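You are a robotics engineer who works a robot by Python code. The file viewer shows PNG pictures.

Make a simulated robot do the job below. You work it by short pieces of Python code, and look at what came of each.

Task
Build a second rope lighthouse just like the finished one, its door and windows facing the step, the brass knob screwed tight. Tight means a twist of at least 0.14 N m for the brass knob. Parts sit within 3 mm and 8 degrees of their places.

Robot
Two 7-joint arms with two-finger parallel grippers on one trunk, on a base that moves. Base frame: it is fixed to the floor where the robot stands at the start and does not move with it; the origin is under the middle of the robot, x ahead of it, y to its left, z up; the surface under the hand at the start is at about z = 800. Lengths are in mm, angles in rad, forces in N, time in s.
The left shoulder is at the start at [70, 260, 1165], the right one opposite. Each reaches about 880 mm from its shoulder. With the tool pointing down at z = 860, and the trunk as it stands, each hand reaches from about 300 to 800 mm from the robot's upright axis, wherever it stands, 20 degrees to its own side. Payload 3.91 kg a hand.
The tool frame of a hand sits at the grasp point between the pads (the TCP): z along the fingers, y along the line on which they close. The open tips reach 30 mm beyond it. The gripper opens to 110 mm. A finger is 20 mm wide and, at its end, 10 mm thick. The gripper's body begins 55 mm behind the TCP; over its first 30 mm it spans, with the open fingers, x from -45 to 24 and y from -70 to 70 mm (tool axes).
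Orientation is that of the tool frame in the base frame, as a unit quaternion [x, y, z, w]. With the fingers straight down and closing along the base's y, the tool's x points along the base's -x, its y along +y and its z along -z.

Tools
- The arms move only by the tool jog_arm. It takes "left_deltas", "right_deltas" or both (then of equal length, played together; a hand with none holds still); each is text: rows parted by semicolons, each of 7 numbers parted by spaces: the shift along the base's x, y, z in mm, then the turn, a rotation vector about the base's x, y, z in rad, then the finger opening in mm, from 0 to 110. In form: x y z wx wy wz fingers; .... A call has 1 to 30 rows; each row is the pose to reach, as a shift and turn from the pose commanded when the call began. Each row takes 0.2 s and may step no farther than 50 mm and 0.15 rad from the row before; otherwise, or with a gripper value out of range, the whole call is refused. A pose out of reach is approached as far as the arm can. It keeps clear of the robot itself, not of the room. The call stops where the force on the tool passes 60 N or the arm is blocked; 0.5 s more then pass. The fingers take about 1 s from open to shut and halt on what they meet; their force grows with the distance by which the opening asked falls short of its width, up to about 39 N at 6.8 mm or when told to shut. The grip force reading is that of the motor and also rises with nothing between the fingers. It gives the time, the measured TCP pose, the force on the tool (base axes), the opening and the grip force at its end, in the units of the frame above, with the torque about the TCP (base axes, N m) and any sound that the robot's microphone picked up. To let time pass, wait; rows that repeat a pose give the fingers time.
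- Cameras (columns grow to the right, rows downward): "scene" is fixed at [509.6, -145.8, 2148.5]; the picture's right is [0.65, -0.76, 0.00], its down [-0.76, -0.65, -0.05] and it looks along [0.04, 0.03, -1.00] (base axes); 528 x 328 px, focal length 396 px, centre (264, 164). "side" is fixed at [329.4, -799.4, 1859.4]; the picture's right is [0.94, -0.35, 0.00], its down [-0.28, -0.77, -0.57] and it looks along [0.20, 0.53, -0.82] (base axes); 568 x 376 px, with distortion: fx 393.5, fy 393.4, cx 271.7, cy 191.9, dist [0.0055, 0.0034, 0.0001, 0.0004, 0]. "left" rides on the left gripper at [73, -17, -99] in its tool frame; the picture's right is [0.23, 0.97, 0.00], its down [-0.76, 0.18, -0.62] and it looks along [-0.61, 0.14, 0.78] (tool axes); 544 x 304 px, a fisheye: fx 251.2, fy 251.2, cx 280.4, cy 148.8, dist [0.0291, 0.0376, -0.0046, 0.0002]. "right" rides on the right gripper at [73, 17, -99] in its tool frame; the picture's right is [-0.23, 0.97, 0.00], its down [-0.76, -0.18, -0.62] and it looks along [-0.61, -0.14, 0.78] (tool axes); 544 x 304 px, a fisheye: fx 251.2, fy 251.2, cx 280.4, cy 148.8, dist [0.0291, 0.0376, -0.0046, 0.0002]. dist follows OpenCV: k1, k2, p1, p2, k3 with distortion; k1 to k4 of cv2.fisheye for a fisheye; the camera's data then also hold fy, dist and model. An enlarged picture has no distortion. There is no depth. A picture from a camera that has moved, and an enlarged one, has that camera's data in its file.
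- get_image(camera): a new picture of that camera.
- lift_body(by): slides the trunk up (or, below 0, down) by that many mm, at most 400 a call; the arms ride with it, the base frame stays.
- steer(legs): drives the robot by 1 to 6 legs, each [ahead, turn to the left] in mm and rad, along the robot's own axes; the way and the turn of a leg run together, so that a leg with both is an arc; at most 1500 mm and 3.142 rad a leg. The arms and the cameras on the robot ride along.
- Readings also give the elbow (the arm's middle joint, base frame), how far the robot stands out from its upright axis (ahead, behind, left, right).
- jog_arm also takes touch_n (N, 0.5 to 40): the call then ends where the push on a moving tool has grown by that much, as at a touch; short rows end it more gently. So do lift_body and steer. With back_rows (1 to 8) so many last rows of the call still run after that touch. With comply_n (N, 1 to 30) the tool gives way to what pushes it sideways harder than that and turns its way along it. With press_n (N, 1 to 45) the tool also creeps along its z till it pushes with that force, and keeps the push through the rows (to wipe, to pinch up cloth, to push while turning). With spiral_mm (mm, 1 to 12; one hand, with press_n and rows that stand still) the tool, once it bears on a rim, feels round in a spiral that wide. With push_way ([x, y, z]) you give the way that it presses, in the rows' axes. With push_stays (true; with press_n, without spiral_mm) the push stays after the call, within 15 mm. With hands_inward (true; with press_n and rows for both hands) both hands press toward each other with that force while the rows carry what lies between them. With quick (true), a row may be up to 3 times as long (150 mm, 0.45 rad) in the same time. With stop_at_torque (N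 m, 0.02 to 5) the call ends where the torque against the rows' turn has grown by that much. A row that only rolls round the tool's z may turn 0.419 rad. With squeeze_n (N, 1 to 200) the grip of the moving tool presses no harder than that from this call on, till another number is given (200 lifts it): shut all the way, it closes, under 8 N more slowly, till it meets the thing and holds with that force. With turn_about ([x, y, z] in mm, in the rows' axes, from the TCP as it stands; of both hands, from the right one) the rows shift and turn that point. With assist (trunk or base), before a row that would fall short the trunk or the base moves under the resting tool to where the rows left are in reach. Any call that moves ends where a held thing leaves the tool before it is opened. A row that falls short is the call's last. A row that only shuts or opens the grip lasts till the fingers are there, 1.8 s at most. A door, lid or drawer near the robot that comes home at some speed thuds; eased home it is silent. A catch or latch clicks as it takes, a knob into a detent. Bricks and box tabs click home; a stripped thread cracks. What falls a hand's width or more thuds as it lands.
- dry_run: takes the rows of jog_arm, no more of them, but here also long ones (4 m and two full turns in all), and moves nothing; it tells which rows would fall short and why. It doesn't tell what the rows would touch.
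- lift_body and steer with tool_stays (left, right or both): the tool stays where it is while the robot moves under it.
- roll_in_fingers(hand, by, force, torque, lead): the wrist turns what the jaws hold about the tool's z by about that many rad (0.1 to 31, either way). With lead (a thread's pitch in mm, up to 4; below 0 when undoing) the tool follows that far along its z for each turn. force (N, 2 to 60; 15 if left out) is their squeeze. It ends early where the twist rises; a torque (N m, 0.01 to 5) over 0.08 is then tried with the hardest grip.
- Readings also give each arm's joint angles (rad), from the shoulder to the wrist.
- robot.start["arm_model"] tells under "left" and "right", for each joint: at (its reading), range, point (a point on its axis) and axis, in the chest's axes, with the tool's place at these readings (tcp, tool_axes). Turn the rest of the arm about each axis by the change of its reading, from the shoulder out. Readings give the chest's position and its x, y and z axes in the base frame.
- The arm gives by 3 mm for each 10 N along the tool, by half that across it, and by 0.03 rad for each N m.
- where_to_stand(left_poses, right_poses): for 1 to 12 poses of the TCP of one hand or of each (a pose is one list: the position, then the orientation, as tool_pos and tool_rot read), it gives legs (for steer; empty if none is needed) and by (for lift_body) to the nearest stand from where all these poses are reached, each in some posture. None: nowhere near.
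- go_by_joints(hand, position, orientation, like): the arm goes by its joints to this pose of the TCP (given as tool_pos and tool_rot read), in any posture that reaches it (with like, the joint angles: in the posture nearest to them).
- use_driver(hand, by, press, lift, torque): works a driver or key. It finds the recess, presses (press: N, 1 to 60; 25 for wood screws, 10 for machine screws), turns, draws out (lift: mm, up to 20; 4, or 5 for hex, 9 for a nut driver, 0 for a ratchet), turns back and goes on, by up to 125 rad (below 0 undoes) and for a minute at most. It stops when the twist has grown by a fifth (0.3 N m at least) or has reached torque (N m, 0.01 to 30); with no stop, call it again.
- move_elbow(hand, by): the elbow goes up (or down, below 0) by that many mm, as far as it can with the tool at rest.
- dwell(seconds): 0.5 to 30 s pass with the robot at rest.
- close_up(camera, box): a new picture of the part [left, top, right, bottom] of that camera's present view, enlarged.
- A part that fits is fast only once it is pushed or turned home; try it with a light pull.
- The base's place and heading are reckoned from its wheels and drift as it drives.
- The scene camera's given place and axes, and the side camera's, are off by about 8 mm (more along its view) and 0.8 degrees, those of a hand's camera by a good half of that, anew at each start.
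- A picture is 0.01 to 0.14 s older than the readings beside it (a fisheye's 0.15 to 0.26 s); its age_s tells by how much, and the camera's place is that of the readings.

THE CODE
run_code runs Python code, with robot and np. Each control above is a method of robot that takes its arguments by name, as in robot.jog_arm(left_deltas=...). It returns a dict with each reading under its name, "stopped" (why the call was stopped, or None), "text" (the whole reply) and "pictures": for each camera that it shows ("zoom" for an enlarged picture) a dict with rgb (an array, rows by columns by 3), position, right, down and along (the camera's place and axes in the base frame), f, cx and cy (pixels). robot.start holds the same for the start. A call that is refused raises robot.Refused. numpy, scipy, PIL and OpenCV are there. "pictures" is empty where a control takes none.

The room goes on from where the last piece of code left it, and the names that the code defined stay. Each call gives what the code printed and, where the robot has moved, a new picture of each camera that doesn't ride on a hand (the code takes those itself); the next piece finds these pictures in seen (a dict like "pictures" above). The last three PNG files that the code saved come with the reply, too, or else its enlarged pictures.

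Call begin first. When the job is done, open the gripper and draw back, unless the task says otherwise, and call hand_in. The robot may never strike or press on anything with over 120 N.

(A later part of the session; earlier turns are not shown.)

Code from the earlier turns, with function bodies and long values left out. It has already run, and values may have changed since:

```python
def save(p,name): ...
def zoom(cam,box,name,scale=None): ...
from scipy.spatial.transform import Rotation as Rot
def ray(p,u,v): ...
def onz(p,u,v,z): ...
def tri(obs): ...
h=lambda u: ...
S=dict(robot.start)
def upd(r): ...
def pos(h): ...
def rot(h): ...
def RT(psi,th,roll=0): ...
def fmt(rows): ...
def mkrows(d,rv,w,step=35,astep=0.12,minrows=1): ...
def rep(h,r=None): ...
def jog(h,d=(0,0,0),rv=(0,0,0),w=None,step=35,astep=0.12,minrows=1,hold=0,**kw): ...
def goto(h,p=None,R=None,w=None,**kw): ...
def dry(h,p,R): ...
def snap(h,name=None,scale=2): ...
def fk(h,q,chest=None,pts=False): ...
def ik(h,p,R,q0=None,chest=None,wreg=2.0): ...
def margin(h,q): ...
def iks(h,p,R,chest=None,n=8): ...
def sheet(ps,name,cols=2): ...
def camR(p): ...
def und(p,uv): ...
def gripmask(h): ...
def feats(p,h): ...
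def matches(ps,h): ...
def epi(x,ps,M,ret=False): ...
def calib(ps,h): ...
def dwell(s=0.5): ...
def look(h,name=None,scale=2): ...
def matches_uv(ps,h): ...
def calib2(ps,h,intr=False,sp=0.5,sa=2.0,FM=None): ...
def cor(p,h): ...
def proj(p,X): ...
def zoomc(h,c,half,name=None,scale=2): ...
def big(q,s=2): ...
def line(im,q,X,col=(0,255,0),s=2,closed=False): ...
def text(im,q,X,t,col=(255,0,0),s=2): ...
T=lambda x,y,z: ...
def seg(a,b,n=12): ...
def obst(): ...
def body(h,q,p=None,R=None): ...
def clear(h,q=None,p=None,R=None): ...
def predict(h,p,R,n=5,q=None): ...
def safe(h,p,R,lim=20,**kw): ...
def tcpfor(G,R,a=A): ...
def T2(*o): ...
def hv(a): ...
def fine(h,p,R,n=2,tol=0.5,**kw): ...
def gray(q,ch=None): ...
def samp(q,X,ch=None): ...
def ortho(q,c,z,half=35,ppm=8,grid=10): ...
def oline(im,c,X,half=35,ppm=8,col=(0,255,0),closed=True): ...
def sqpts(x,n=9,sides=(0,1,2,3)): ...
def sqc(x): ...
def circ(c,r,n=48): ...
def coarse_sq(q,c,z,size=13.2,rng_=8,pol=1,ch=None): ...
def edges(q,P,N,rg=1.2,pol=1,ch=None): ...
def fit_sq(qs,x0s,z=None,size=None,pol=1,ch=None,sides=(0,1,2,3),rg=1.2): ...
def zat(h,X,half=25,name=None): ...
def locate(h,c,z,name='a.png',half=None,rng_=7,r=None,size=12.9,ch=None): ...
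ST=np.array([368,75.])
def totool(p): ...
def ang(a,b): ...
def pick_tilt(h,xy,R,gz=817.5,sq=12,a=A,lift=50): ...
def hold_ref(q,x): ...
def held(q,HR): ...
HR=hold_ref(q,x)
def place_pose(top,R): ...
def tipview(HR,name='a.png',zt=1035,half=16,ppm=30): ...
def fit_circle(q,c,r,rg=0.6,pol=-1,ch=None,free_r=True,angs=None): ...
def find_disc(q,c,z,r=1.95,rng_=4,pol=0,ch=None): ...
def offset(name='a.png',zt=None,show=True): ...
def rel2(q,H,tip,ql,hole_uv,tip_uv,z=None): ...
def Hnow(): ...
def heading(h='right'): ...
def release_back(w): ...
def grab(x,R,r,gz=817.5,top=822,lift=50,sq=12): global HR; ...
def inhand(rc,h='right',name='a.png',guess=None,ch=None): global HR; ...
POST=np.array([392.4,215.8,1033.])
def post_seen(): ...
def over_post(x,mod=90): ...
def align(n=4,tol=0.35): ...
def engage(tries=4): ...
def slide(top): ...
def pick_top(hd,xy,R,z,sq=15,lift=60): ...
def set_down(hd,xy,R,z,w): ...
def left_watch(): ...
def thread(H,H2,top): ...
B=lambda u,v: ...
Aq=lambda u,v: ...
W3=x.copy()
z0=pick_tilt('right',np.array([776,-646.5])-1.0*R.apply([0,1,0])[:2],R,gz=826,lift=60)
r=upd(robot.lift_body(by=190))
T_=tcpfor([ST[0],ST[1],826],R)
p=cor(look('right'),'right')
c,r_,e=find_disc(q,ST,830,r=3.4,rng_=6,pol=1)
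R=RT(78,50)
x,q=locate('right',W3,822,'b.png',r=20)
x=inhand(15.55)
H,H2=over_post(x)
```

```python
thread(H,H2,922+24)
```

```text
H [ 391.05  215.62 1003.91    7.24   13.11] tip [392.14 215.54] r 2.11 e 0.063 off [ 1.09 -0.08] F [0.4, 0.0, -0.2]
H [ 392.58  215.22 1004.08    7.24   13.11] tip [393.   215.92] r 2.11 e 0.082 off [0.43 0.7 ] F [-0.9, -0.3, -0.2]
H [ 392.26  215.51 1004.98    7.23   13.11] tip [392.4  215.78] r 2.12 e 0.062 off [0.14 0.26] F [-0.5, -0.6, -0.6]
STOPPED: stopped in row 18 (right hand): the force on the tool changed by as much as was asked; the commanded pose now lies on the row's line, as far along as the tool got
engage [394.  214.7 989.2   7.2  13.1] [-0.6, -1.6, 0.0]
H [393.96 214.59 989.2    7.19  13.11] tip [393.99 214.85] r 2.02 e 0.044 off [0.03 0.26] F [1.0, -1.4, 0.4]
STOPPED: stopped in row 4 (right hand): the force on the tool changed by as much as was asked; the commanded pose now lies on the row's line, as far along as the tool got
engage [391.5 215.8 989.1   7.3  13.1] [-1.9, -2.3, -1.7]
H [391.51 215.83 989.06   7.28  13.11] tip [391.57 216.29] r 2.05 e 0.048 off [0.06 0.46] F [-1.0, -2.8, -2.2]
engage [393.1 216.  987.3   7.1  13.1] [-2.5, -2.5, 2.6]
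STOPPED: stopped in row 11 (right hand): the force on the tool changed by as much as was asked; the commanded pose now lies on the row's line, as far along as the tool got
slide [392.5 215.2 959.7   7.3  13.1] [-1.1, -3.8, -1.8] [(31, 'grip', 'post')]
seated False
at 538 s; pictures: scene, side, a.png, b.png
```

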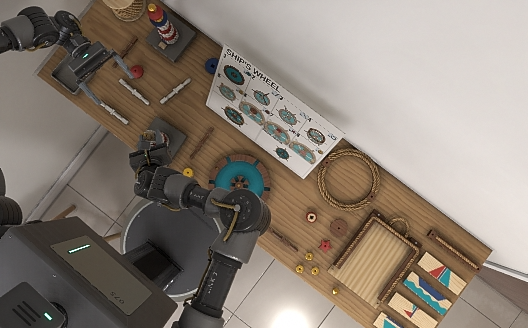

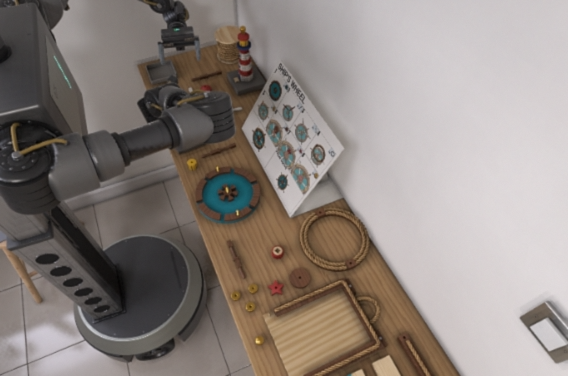

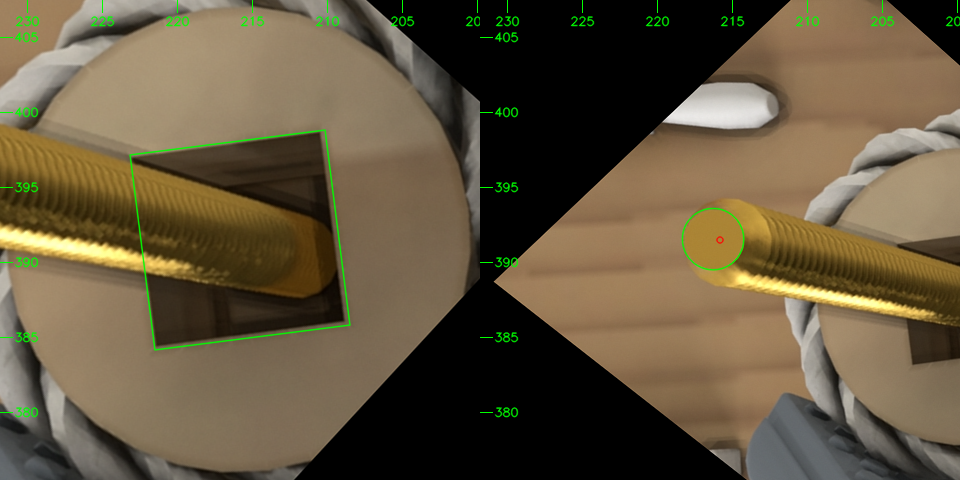

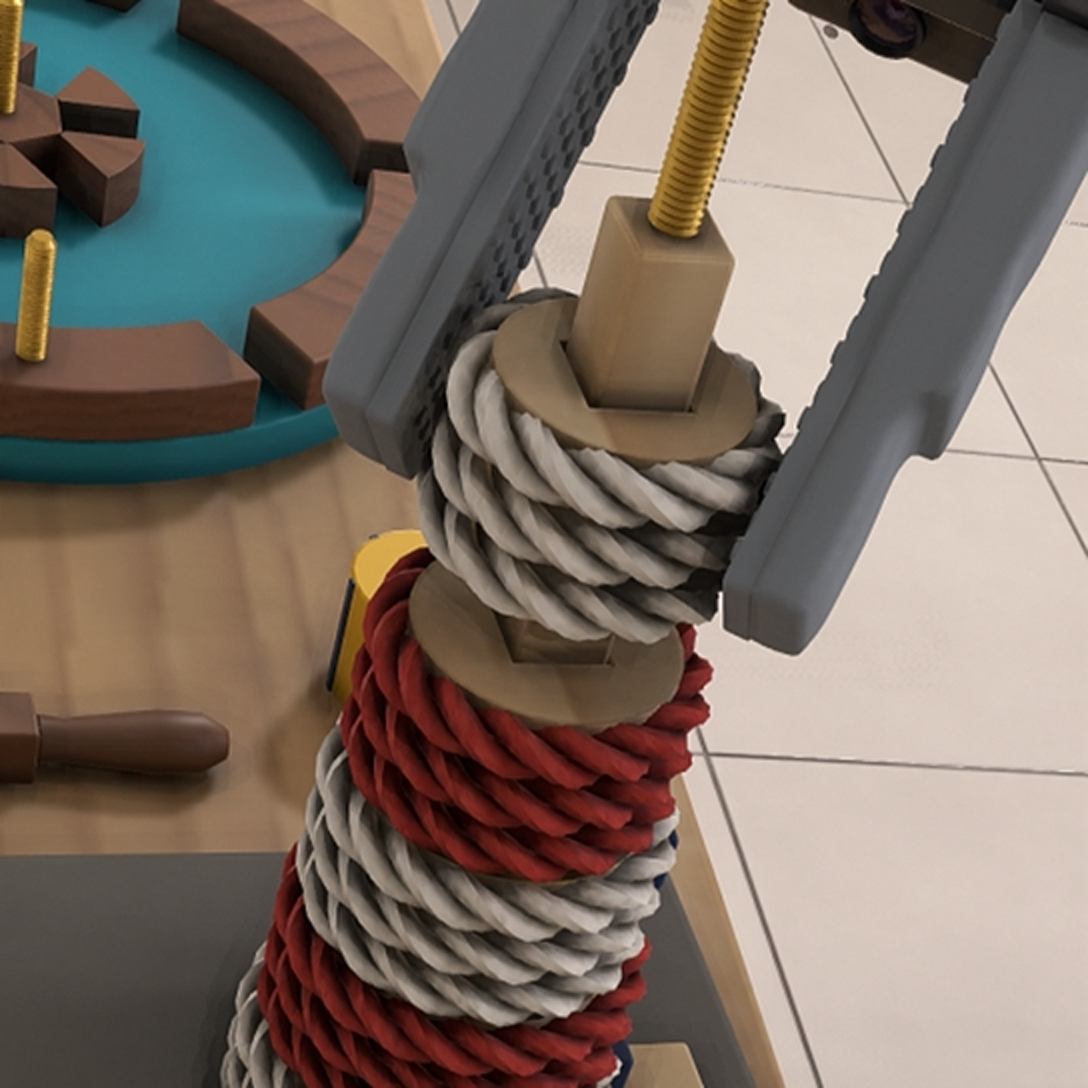

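```python
def relax(n=3,lim=1.5):
    for i in range(n):
        dwell(0.8); F=np.array(S['right_force'])[:2]
        print('F',S['right_force'])
        if np.linalg.norm(F)<lim: break
        d=F*0.15+0.25*F/np.linalg.norm(F); jog('right',d=(d[0],d[1],0),hold=1)
relax()
print(slide(946))
pl=cor(snap('left'),'left'); ql=zoomc('left',proj(pl,[POST[0],POST[1],931])[0],50,'b.png')
```

```text
F [-1.2, -2.8, -0.6]
F [-1.2, -3.2, -1.4]
F [-1.5, -1.4, -0.5]
slide [392.5 214.  952.2   7.2  13.1] [1.2, 0.8, 0.8] [(32, 'grip', 'post')]
STOPPED: stopped in row 9 (right hand): the force on the tool changed by as much as was asked; the commanded pose now lies on the row's line, as far along as the tool got
seat [392.4 215.4 945.8   7.2  13.1] [1.3, 0.5, 1.3]
True
at 546 s; pictures: scene, side, b.png
```

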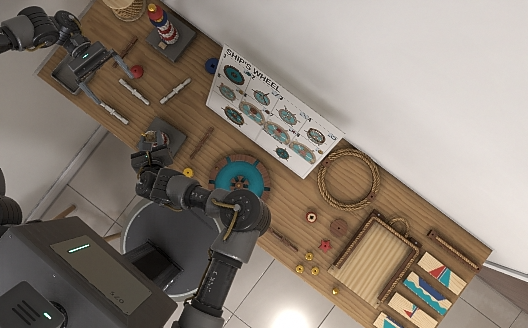

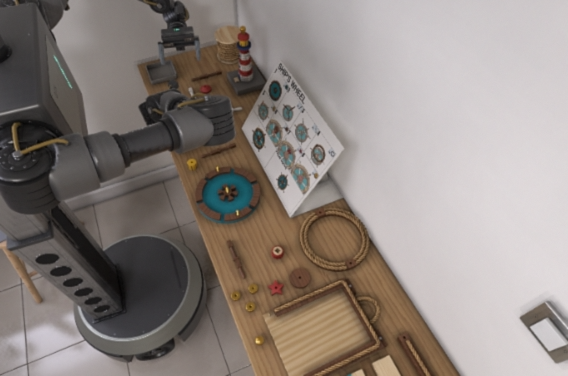

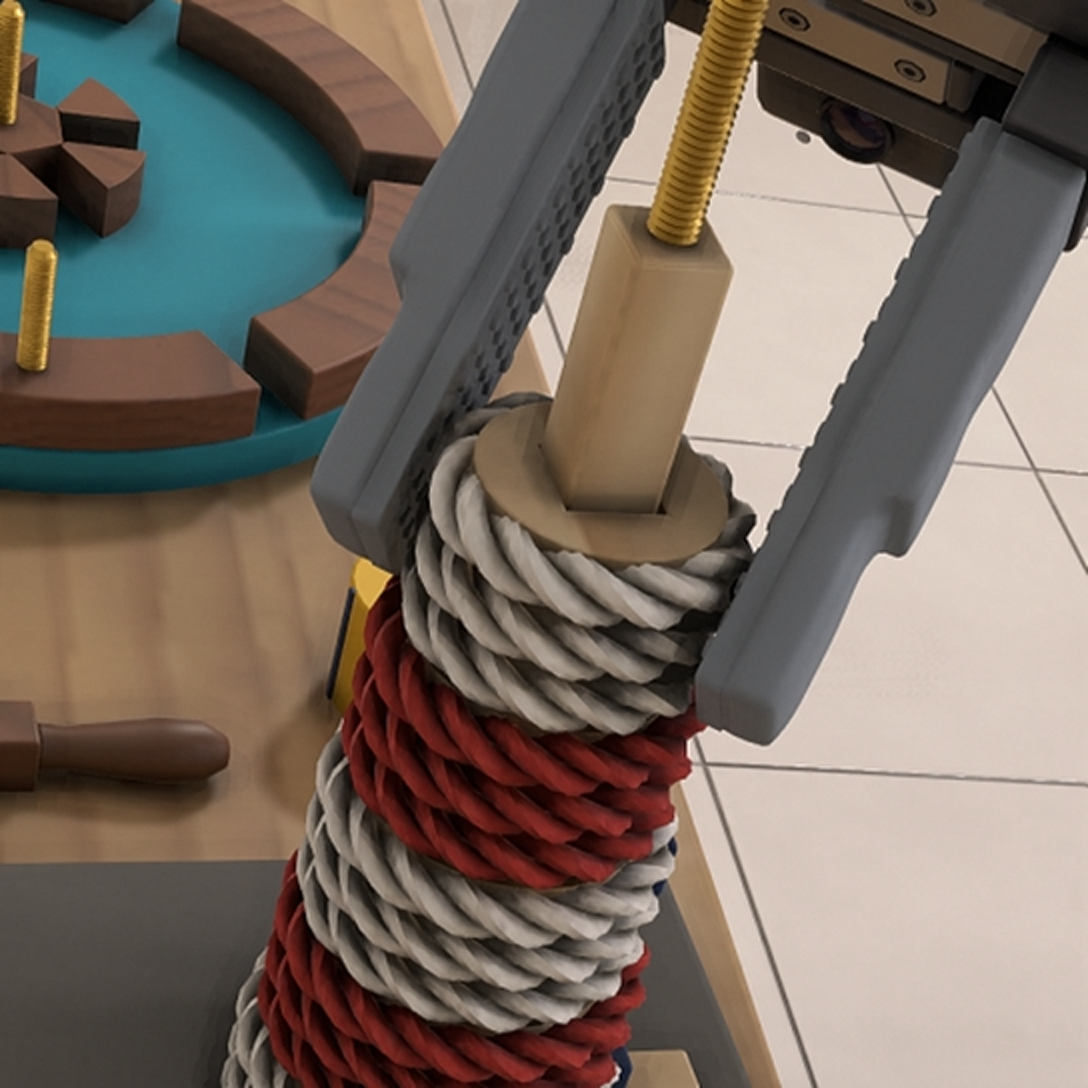

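```python
release_back(60)
safe('right',[430,-40,1020],RT(50,48))
R=RT(10,45)
safe('right',tcpfor([525,-335,960],R),R,w=56)
safe('right',tcpfor([525,-335,875],R),R)
x,q=locate('right',(525,-335),822,r=18,rng_=7)
```

```text
right pos [383.8 205.8 949.4] F [0.3, 0.0, 0.4] T [0.01, 0.01, 0.02] w 60.1 g 0.0 q [1.393, -0.206, -2.056, 1.81, -0.428, -0.911, -1.028] elb [426.5, -156.4, 1222.6] stop: None
   right [ 428.8  -39.6 1022.4] q [1.557, 0.478, -2.039, 2.353, -0.443, -0.916, -1.122] clear [(229, 'grip', 'post'), (230, 'grip', 'table')]
SHORT 4.0 0.008 time: 554.1
left_tool_pos: [440.8, 387.4, 1028.0]
left_tool_rot: [-0.492, 0.587, -0.41, -0.495]
left_force: [-0.4, 0.1, -0.2]
left_wrist_torque: [0.04, 0.05, 0.02]
left_width: 109.9
left_grasp_force: 0.1
left_joint angles: [1.415, 1.161, -2.03, 1.405, -0.419, 1.403, -2.58]
left_elbow: [239.3, 596.1,
   right [ 514.9 -338.1  969.7] q [1.501, 1.124, -2.094, 2.164, -0.304, -0.785, -1.218] clear [(184, 'grip', 'table'), (202, 'neck', 'table')]
   right [ 512.8 -336.5  890.5] q [1.25, 1.051, -2.105, 2.0, 0.044, -0.768, -1.478] clear [(102, 'grip', 'table'), (121, 'neck', 'table')]
located [ 524.41 -334.32  822.     29.2    12.85] 0.01
at 556 s; pictures: scene, side, a.png
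```

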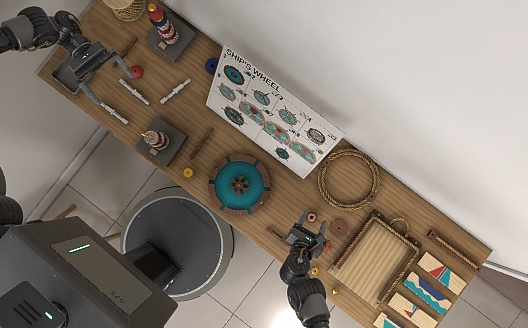

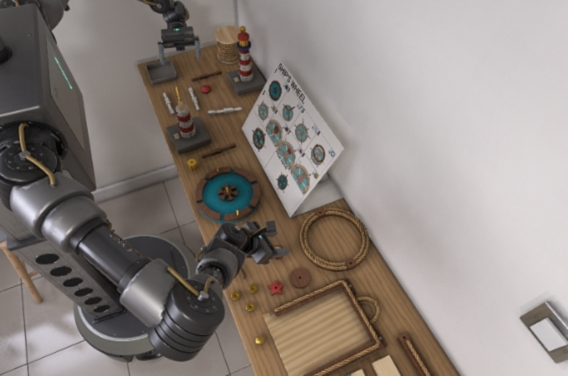

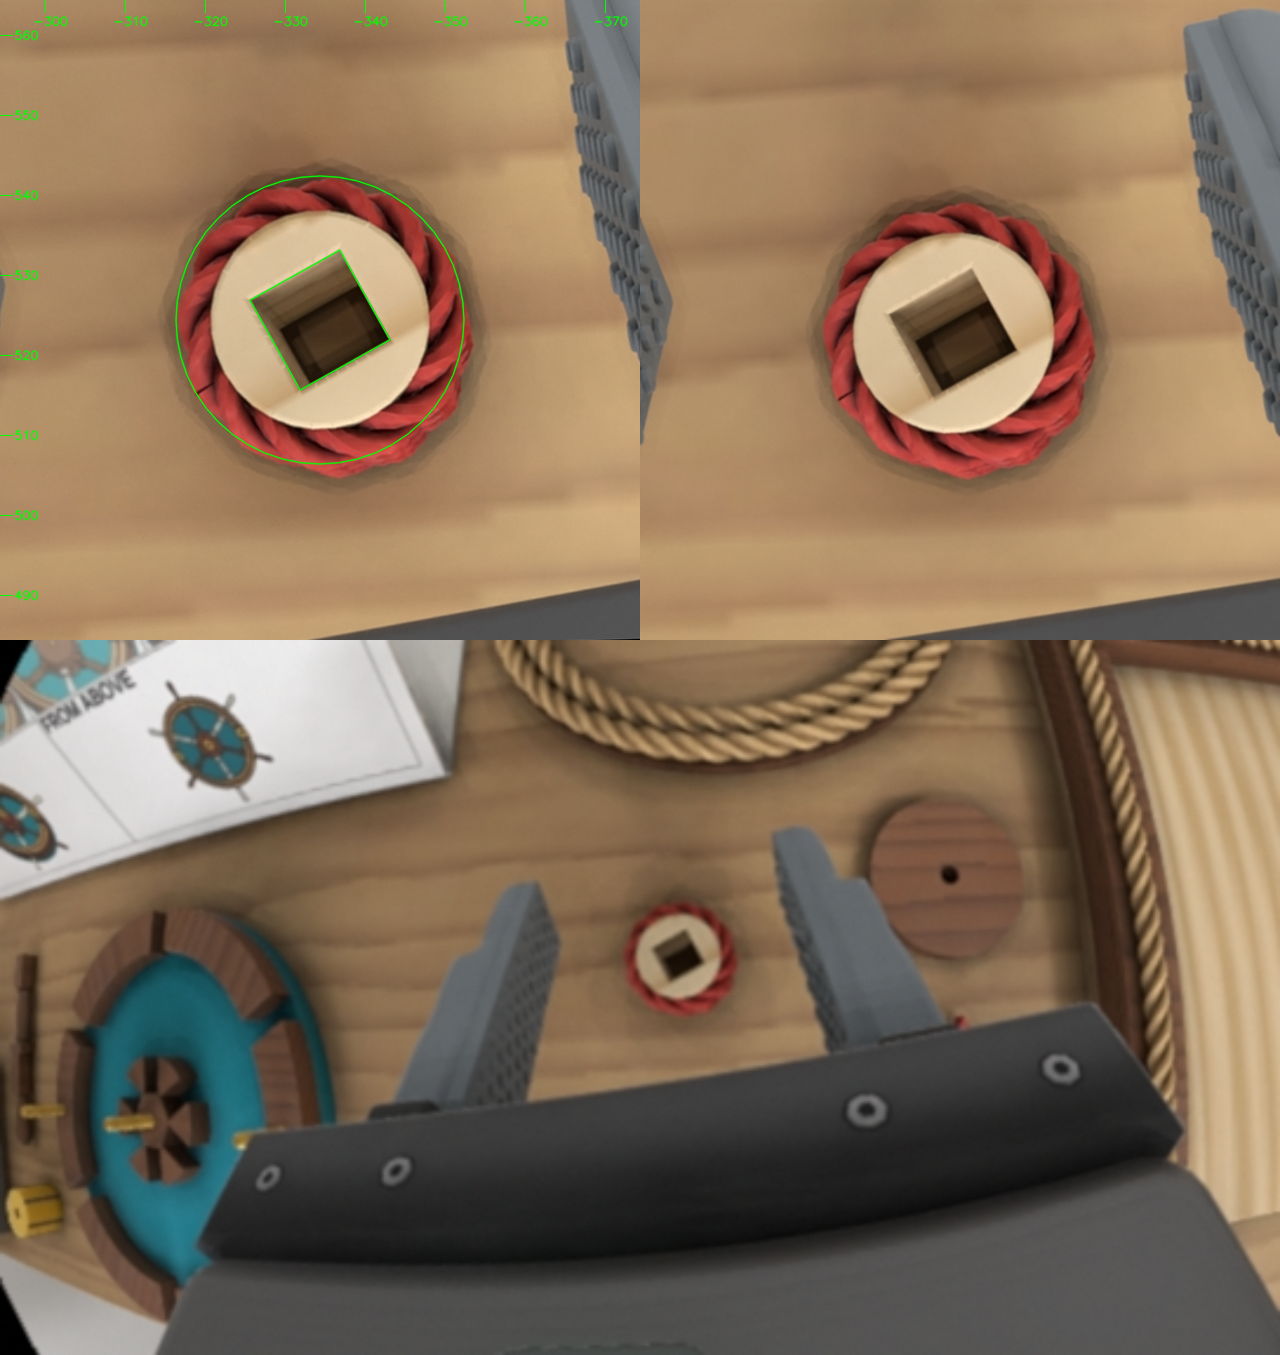

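```python
R=RT(8,50)
goto('right',tcpfor([x[0],x[1],870],R),R)
z0=pick_tilt('right',np.array(x[:2])-1.0*R.apply([0,1,0])[:2],R,gz=818,lift=50)
safe('right',tcpfor([510,-300,890],RT(48,50)),RT(48,50),step=20)
R2=RT(88,50)
safe('right',tcpfor([505,-275,860],R2),R2,step=20)
set_down('right',tcpfor([505,-275,818],R2)[:2],R2,z0,56)
safe('right',tcpfor([505,-275,900],RT(45,50)),RT(45,50))
R=RT(-3,50)
safe('right',tcpfor([505,-275,875],R),R)
x,q=locate('right',(505,-275),822,r=18,rng_=7)
```

```text
right pos [ 509.7 -334.5  829.5] F [-0.5, -0.4, 0.3] T [0.03, -0.01, 0.0] w 56.3 g 0.0 q [1.019, 0.948, -2.128, 1.829, 0.464, -0.747, -1.688] elb [266.5, -552.4, 1161.2] stop: None
right pos [ 510.4 -335.9  828.9] F [-0.8, -0.1, -0.8] T [0.05, 0.01, 0.0] w 35.7 g 9.5 q [1.019, 0.948, -2.126, 1.827, 0.459, -0.745, -1.686] elb [266.5, -552.4, 1161.2] stop: None
   right [ 499.8 -311.5  903.1] q [1.293, 1.121, -2.124, 1.874, 0.042, -0.082, -1.941] clear [(108, 'grip', 'table'), (127, 'neck', 'table')]
   right [ 505.5 -287.2  870.1] q [1.363, 0.871, -2.222, 1.452, -0.154, 0.628, -2.316] clear [(77, 'grip', 'table'), (96, 'neck', 'table')]
STOPPED: stopped in row 9 (right hand): the force on the tool changed by as much as was asked; the commanded pose now lies on the row's line, as far along as the tool got
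right pos [ 505.3 -291.2  828.2] F [-0.3, 0.5, 0.1] T [0.03, 0.04, 0.0] w 35.7 g 10.5 q [1.257, 0.819, -2.208, 1.335, -0.099, 0.651, -2.34] elb [326.3, -520.0, 1197.9] stop: None
   right [ 494.8 -284.   911.7] q [1.22, 1.119, -1.998, 1.972, -0.012, -0.237, -1.913] clear [(120, 'grip', 'table'), (139, 'neck', 'table')]
   right [ 492.3 -274.5  887.2] q [0.934, 0.874, -1.95, 2.086, 0.641, -1.197, -1.885] clear [(93, 'grip', 'table'), (112, 'neck', 'table')]
located [ 505.85 -277.73  822.     19.98   12.84] 0.01
at 580 s; pictures: scene, side, a.png
```

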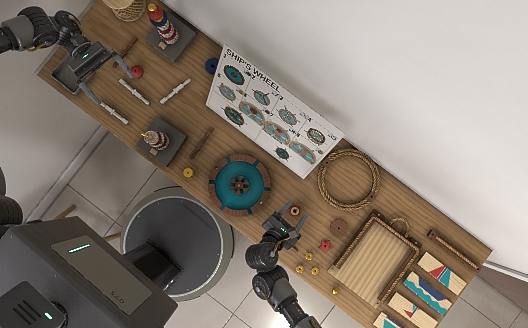

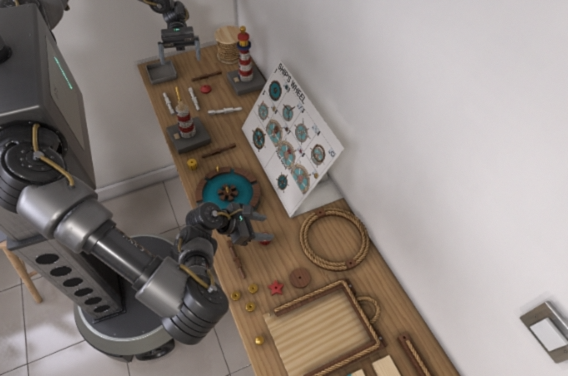

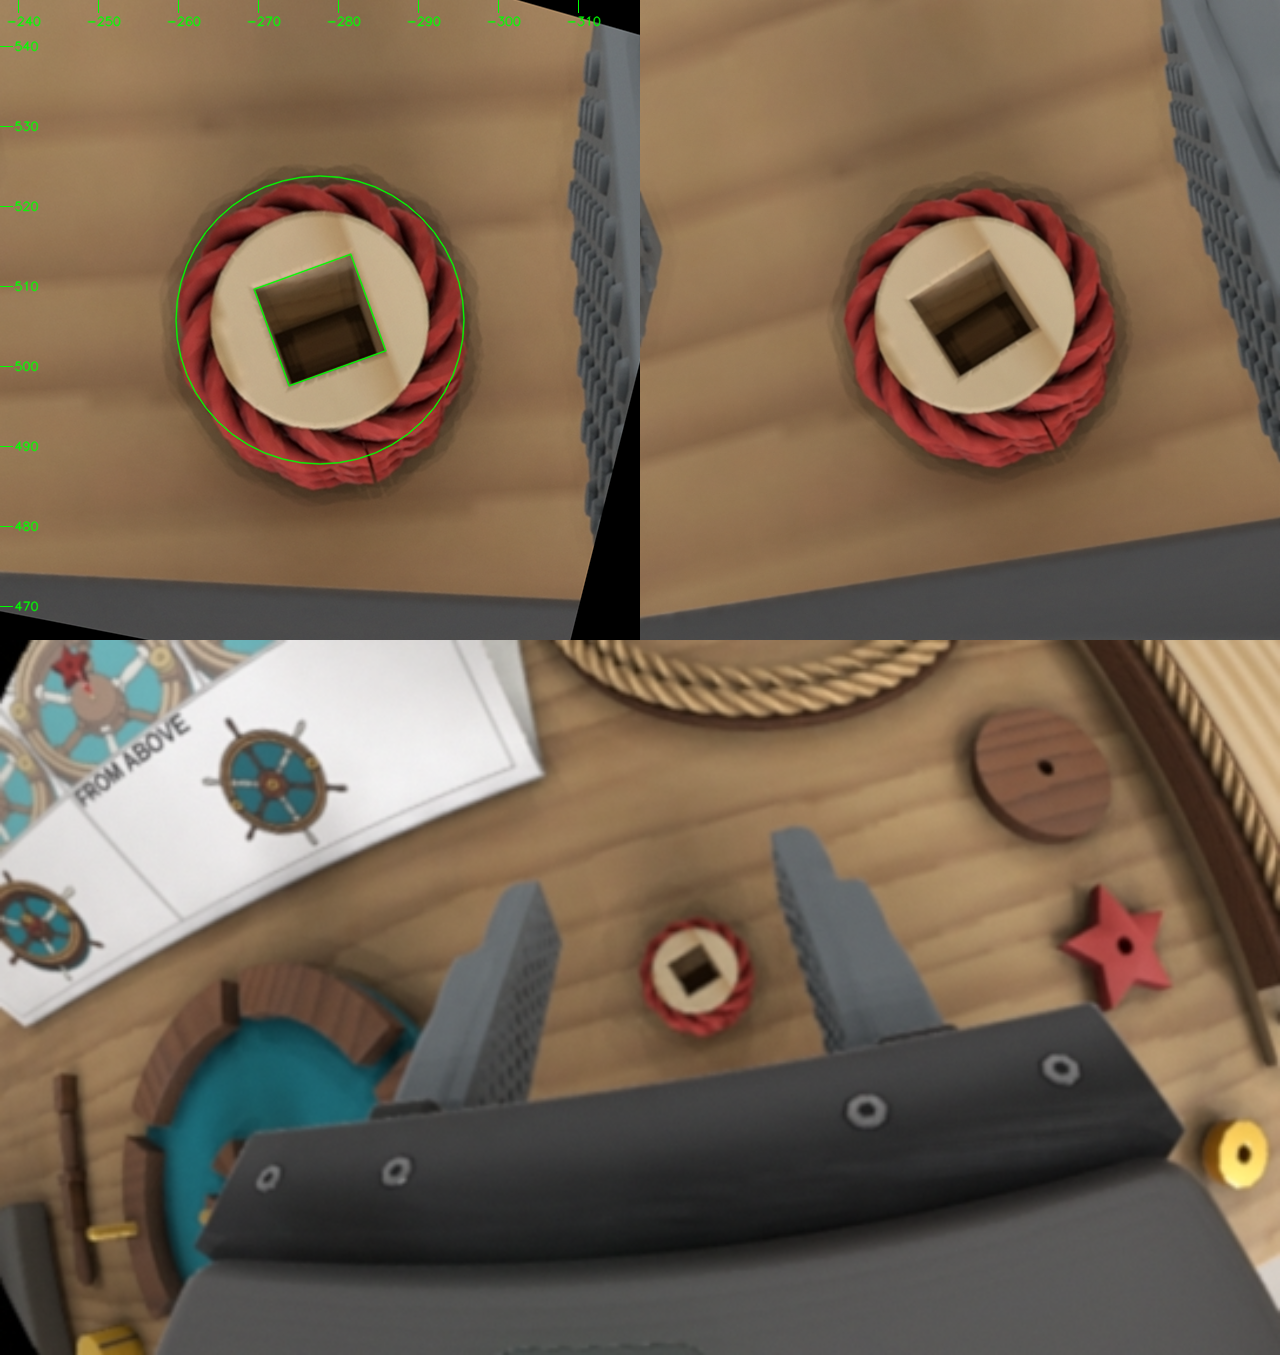

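```python
x=grab(x,R,18,gz=818,lift=60)
x=inhand(13.5)
xx=x.copy(); xx[3]-=90
HR['e']=Rot.from_rotvec(HR['up']*(-np.pi/2)).apply(HR['e'])
H,H2=over_post(xx,mod=0)
ql=post_seen()
```

```text
right pos [ 492.1 -275.6  830.7] F [0.5, 1.3, -0.1] T [0.04, 0.01, 0.0] w 56.0 g 0.2 q [0.848, 0.805, -1.983, 1.918, 0.721, -1.101, -1.885] elb [272.8, -511.7, 1103.6] stop: None
right pos [ 492.5 -275.1  830.3] F [0.4, 1.0, 1.0] T [0.0, -0.01, -0.02] w 35.8 g 9.6 q [0.848, 0.798, -1.99, 1.915, 0.745, -1.105, -1.906] elb [273.2, -509.6, 1103.0] stop: None
located [ 507.73 -276.97  881.4    19.76   13.13] 0.07
right pos [ 492.5 -274.5  889.6] F [0.5, -0.2, -0.3] T [-0.02, 0.0, -0.01] w 35.8 g 9.4 q [0.934, 0.862, -1.97, 2.089, 0.723, -1.211, -1.951] elb [280.4, -528.0, 1131.7] stop: None
size-based dz [-1.15 -0.32  3.02]
[ 4.32  1.81 15.64]
sq [ 507.06 -277.1   882.91   19.43   12.97] 0.07 core [ 507.21 -277.04  882.91] 13.53 0.01
x [ 507.03 -277.1   883.18   19.43   12.94] t [ 2.96  0.98 15.14]
turn 77.66999999999999 heading 74.49132724203504
   right [ 492.9 -273.6 1091.5] q [0.396, 0.571, -0.567, 2.484, 0.515, -1.833, -2.841] clear [(230, 'fore', 'table'), (281, 'grip', 'board')]
Traceback (most recent call last):
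  File "code83", line 6, in <module>
    H,H2=over_post(xx,mod=0)
         ~~~~~~~~~^^^^^^^^^^
  File "code55", line 27, in over_post
    safe('right',place_pose([POST[0],POST[1],1085],R),R,step=25)
    ~~~~^^^^^^^^^^^^^^^^^^^^^^^^^^^^^^^^^^^^^^^^^^^^^^^^^^^^^^^^
  File "code18", line 43, in safe
    assert 'every row' in t,t
           ^^^^^^^^^^^^^^^^
AssertionError: right hand would fall short: row 2, 3, 4, 5, 6, 7, 8, 9, 10 (row 2: joint 4, 7 at its end (1 is at the shoulder); short by 43.0 mm and 0.122 rad; another posture of the arm reaches the last pose; with assist the robot looks for a place from which the rows are in reach)
at 594 s; pictures: scene, side, a.png
```

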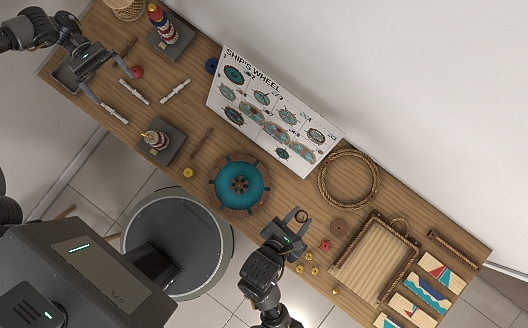

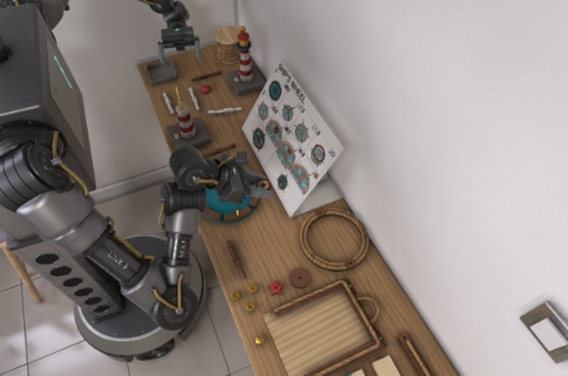

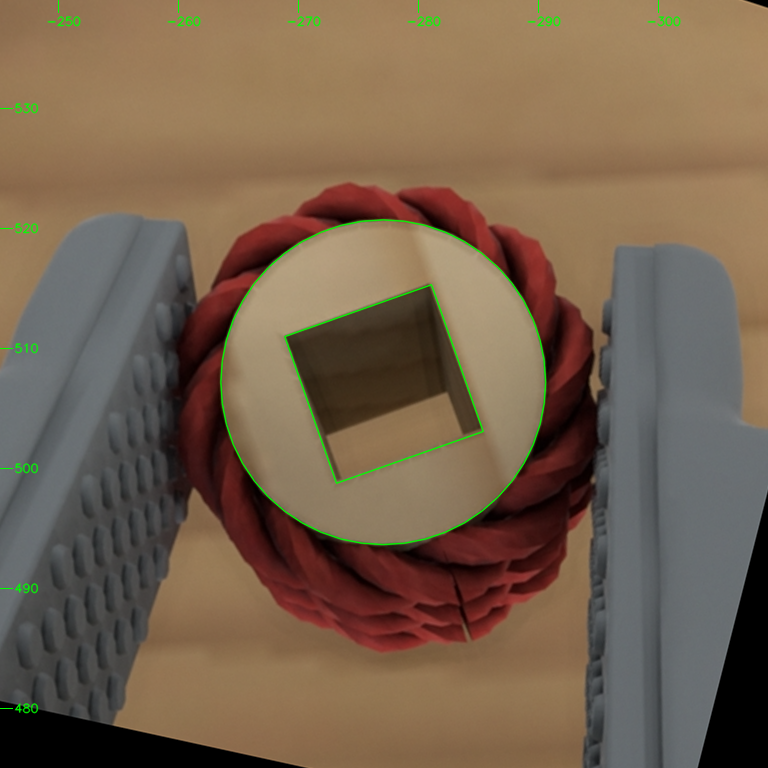

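```python
rep('right')
R1=RT(25,50)
print(dry('right',[540,-290,1080],R1))
safe('right',[540,-290,1080],R1,step=15)
r=upd(robot.move_elbow(hand='right',by=250)); rep('right'); print(r['stopped'])
```

```text
right pos [ 492.9 -273.6 1091.5] F [-0.2, 0.3, -0.2] T [0.0, -0.03, -0.03] w 35.8 g 9.4 q [0.396, 0.571, -0.567, 2.484, 0.515, -1.833, -2.841] elb [222.6, -451.4, 1006.0] stop: None
right hand would fall short: row 1, 2, 3, 4 (row 1: joint 4, 7 at its end (1 is at the shoulder); short by 5.0 mm and 0.052 rad; another posture of the arm reaches the last pose; with assist the robot looks for a place from which the rows are in reach)
Traceback (most recent call last):
  File "code84", line 5, in <module>
    safe('right',[540,-290,1080],R1,step=15)
    ~~~~^^^^^^^^^^^^^^^^^^^^^^^^^^^^^^^^^^^^
  File "code18", line 43, in safe
    assert 'every row' in t,t
           ^^^^^^^^^^^^^^^^
AssertionError: right hand would fall short: row 1, 2, 3, 4 (row 1: joint 4, 7 at its end (1 is at the shoulder); short by 5.0 mm and 0.052 rad; another posture of the arm reaches the last pose; with assist the robot looks for a place from which the rows are in reach)
at 594 s; pictures: scene, side
```

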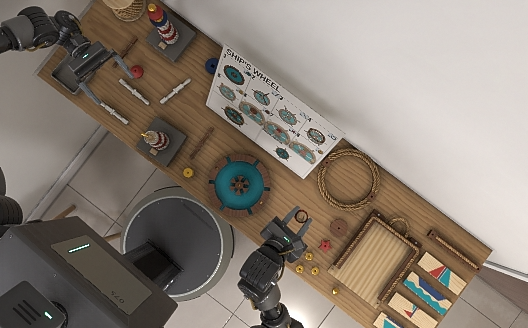

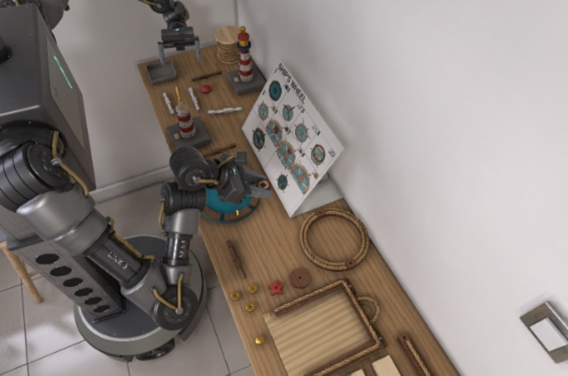

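```python
r=upd(robot.move_elbow(hand='right',by=300)); rep('right'); print(r['text'][:400])
print(dry('right',[540,-290,1080],R1))
```

```text
right pos [ 493.1 -273.7 1091.3] F [0.0, 0.2, -0.9] T [0.01, 0.01, 0.01] w 35.8 g 9.8 q [1.236, 0.887, -1.868, 2.51, 1.218, -1.709, -2.567] elb [312.5, -533.0, 1205.3] stop: None
time: 595.9
left_tool_pos: [440.5, 386.5, 1027.2]
left_tool_rot: [-0.492, 0.587, -0.41, -0.495]
left_force: [-1.0, -0.6, 0.6]
left_wrist_torque: [-0.04, -0.03, -0.03]
left_width: 109.9
left_grasp_force: 0.0
left_joint angles: [1.41, 1.157, -2.03, 1.401, -0.417, 1.403, -2.581]
left_elbow: [245.2, 597.3, 1257.1]
right_tool_pos: [493.1, -273.7, 1091.3]
right_tool_rot: [0.905, -0.025, 0.424, 0.011]
ri
right hand would fall short: row 1, 2, 3, 4 (row 1: joint 4, 5, 7 at its end (1 is at the shoulder); short by 4.0 mm and 0.035 rad; another posture of the arm reaches the last pose; with assist the robot looks for a place from which the rows are in reach)
at 596 s; pictures: scene, side
```

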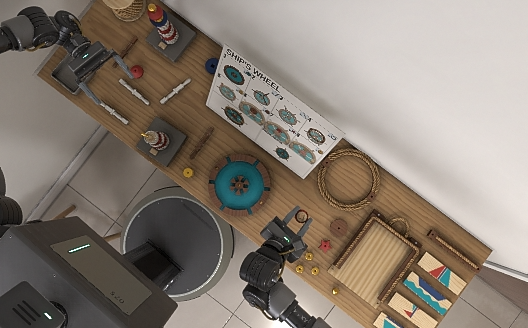

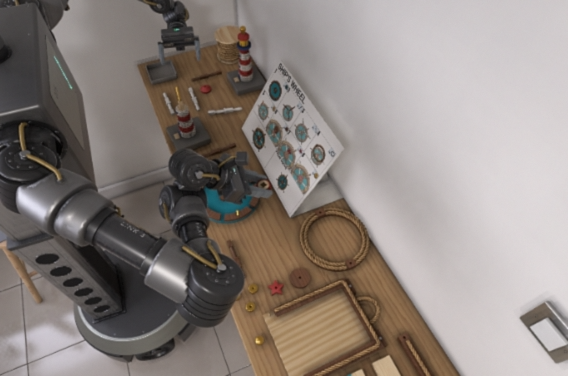

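```python
R0=RT(-3,50)
for pp in ([560,-290,1040],[540,-290,980],[500,-275,930],[570,-330,1000]):
    print(pp,dry('right',pp,R0)[:110],predict('right',pp,R0))
```

```text
[560, -290, 1040] right hand would fall short: row 2 (row 2: joint 5, 7 at its end (1 is at the shoulder); short by 40.0 mm and  ([(163, 'fore', 'table'), (166, 'fore', 'table'), (198, 'grip', 'board')], array([ 0.36, -0.3 ,  0.52,  2.2 , -0.72, -1.59, -2.98]))
[540, -290, 980] right hand would fall short: row 2, 3 (row 2: joint 5, 7 at its end (1 is at the shoulder); short by 16.0 mm a ([(154, 'fore', 'table'), (166, 'fore', 'table'), (186, 'grip', 'table')], array([ 0.12, -0.08,  0.23,  2.17, -0.37, -1.39, -2.97]))
[500, -275, 930] every row is in reach ([(136, 'grip', 'table'), (155, 'neck', 'table'), (157, 'fore', 'table')], array([ 0.  ,  0.46, -0.41,  2.18,  0.24, -1.24, -2.73]))
[570, -330, 1000] right hand would fall short: row 2, 3 (row 2: joint 5, 7 at its end (1 is at the shoulder); short by 44.0 mm a ([(145, 'fore', 'table'), (157, 'fore', 'table'), (168, 'fore', 'table')], array([ 0.4 , -0.29,  0.75,  2.07, -0.97, -1.46, -2.93]))
at 596 s; pictures: scene, side
```

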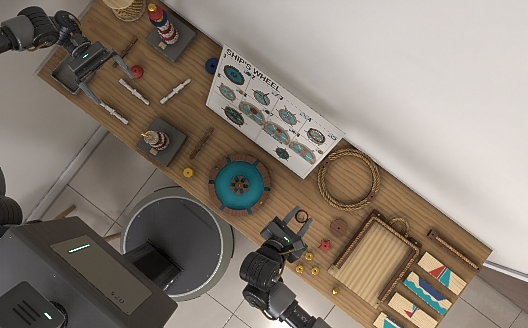

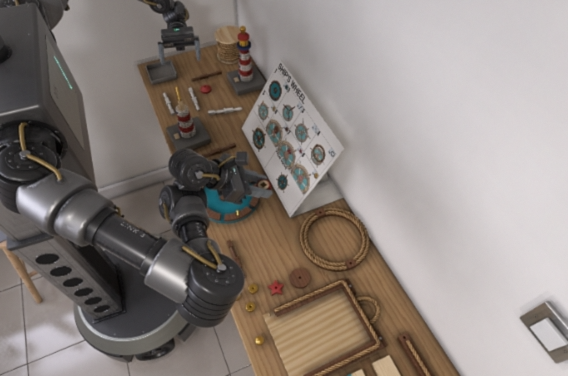

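```python
safe('right',[500,-275,930],R0,step=15)
r=upd(robot.move_elbow(hand='right',by=200)); rep('right')
safe('right',[505,-275,935],RT(40,50),step=15)
```

```text
right [ 497.9 -275.1  931.7] q [0.007, 0.464, -0.438, 2.189, 0.307, -1.243, -2.772] clear [(138, 'grip', 'table'), (157, 'fore', 'table')]
right pos [ 497.7 -275.6  932.1] F [0.3, 0.4, -0.7] T [0.02, 0.02, 0.02] w 35.8 g 9.5 q [0.941, 0.948, -1.724, 2.192, 0.185, -1.279, -1.625] elb [267.1, -547.1, 1150.6] stop: None
   right [ 506.  -276.8  933.6] q [1.103, 1.129, -1.759, 2.032, -0.138, -0.36, -1.847] clear [(140, 'grip', 'table'), (159, 'neck', 'table')]
at 605 s; pictures: scene, side
```

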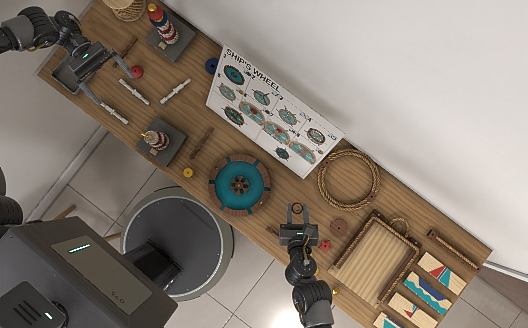

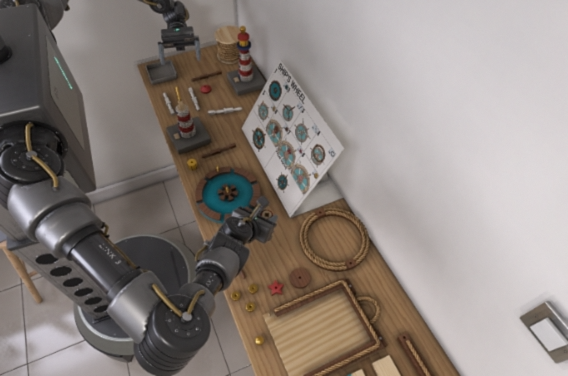

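```python
x=inhand(13.5); print(heading())
H,H2=over_post(x,mod=0)
ql=post_seen()
```

```text
sq [ 516.79 -267.74  927.22  -27.34   12.95] 0.08 core [ 516.83 -267.58  927.22] 13.5 0.047
x [ 516.8  -267.67  927.25  -27.34   12.95] t [ 3.09  0.97 15.25]
39.9317452314777
turn 34.44 heading 74.37174523147769
   right [ 506.7 -273.9 1093.7] q [1.477, 1.225, -1.606, 2.267, -0.632, -0.326, -1.426] clear [(259, 'grip', 'board'), (283, 'neck', 'board')]
   right [ 385.8  204.1 1091.1] q [1.548, -0.059, -1.644, 1.962, -0.756, -0.569, -1.1] clear [(93, 'grip', 'post'), (103, 'neck', 'post')]
H [ 393.4   215.21 1069.04    7.16   12.95] [ 392.79  214.37 1068.5 ]
at 614 s; pictures: scene, side, a.png, b.png
```

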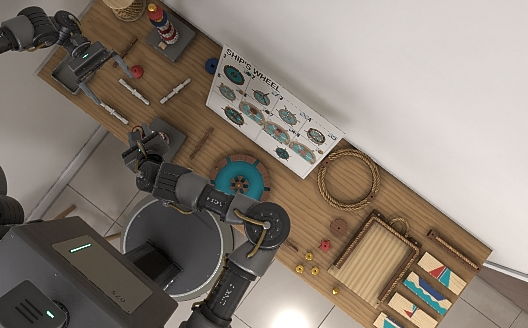

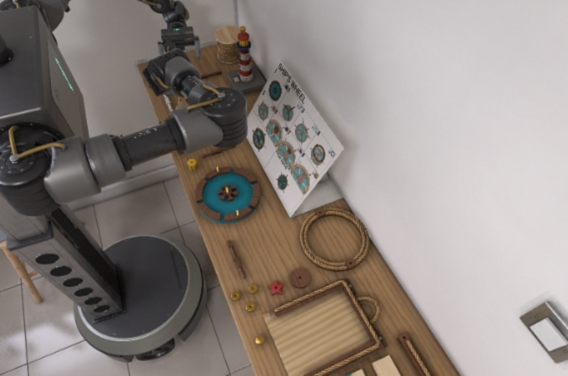

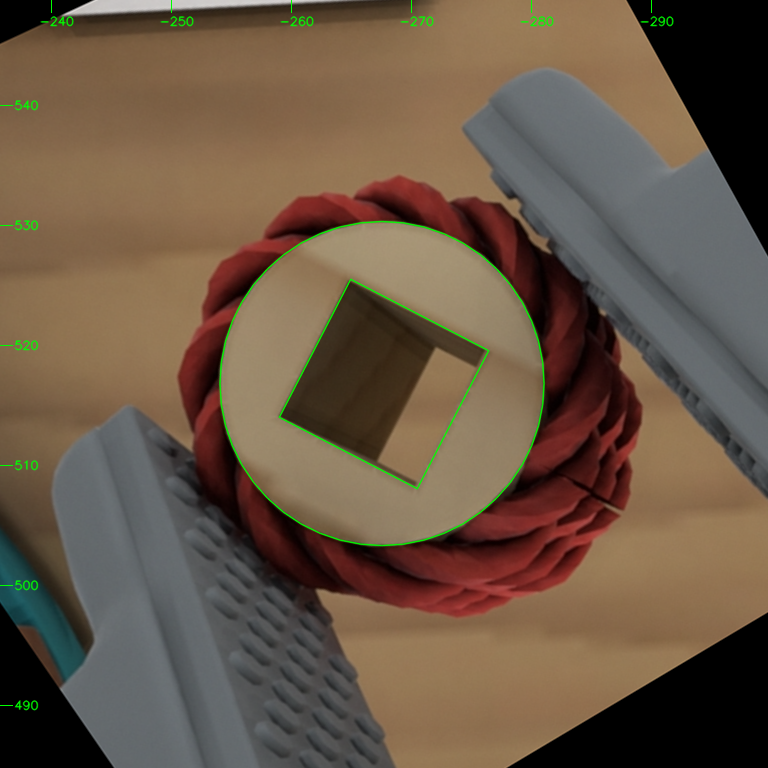

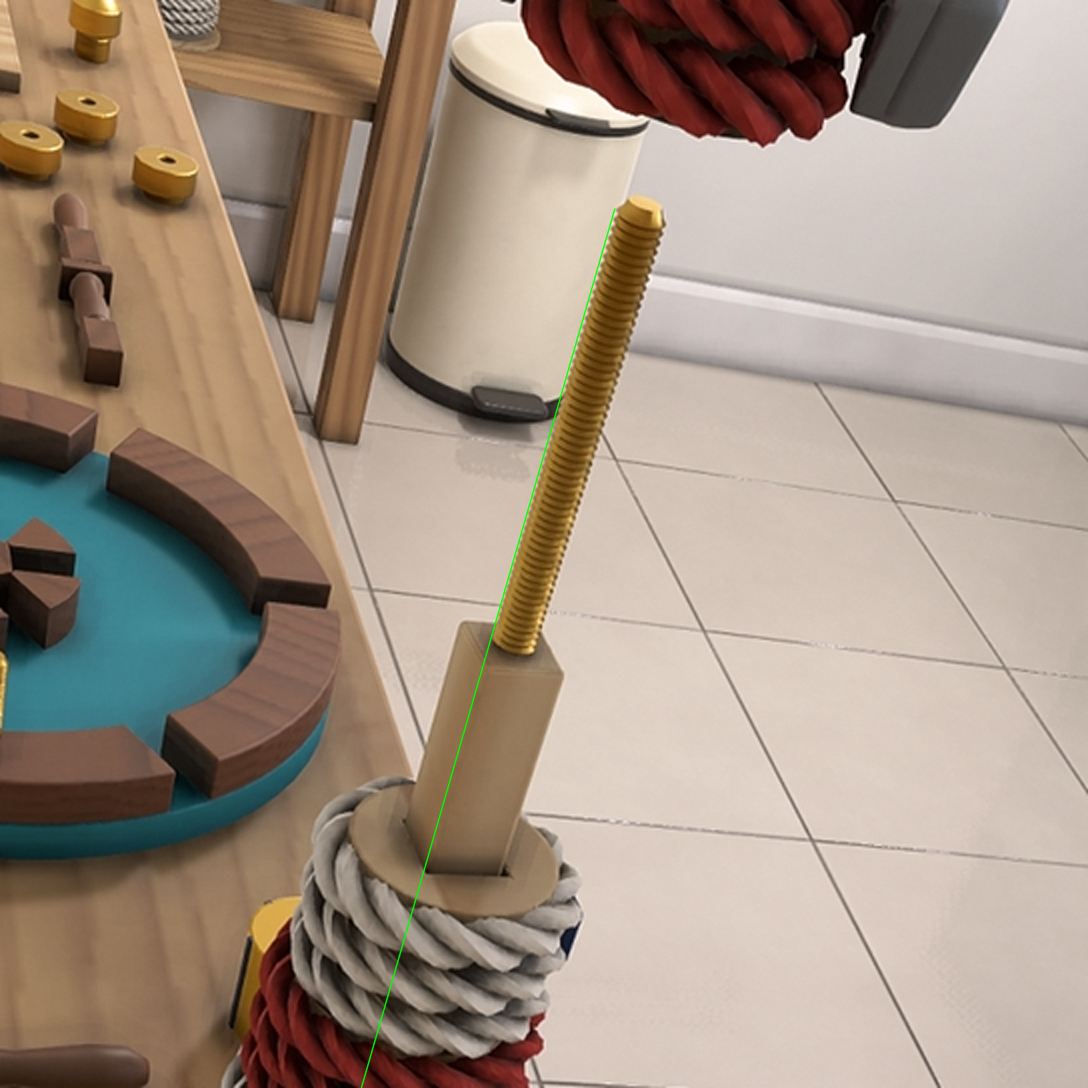

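```python
def engage(tries=4,to=986):
    for i in range(tries):
        H=Hnow()
        r=jog('right',d=(0,0,min(-1,to-H[2])),step=1,touch_n=4); dwell()
        H=Hnow(); print('engage',H.round(1),S['right_force'])
        if not r['stopped']: relax(); return True
        if H[2]<995: relax(); continue
        d,H,q,tip=offset()
        if np.linalg.norm(d)>3: return False
        jog('right',d=(d[0]*0.8,d[1]*0.8,0.5),hold=1)
    return False
thread(H,H2,946+24)
```

```text
H [ 393.22  214.97 1004.2     7.23   12.95] tip [393.49 216.19] r 2.01 e 0.048 off [0.27 1.22] F [-0.1, 0.2, -0.5]
H [ 393.31  217.2  1004.17    7.25   12.95] tip [393.48 216.85] r 2.13 e 0.118 off [ 0.17 -0.35] F [-0.5, 0.6, 0.2]
H [ 393.43  217.19 1004.17    7.25   12.95] tip [393.48 217.05] r 2.24 e 0.083 off [ 0.05 -0.14] F [-0.6, 0.9, -0.7]
engage [392.3 215.5 985.8   7.2  12.9] [0.2, 1.0, -0.2]
F [-0.1, -0.7, 0.0]
slide [392.8 215.1 976.5   7.2  12.9] [0.4, 1.0, 0.1] [(31, 'grip', 'post')]
STOPPED: stopped in row 10 (right hand): the force on the tool changed by as much as was asked; the commanded pose now lies on the row's line, as far along as the tool got
seat [393.6 216.6 970.9   7.2  12.9] [-0.4, -1.3, 0.8]
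seated True
at 632 s; pictures: scene, side, a.png, b.png
```

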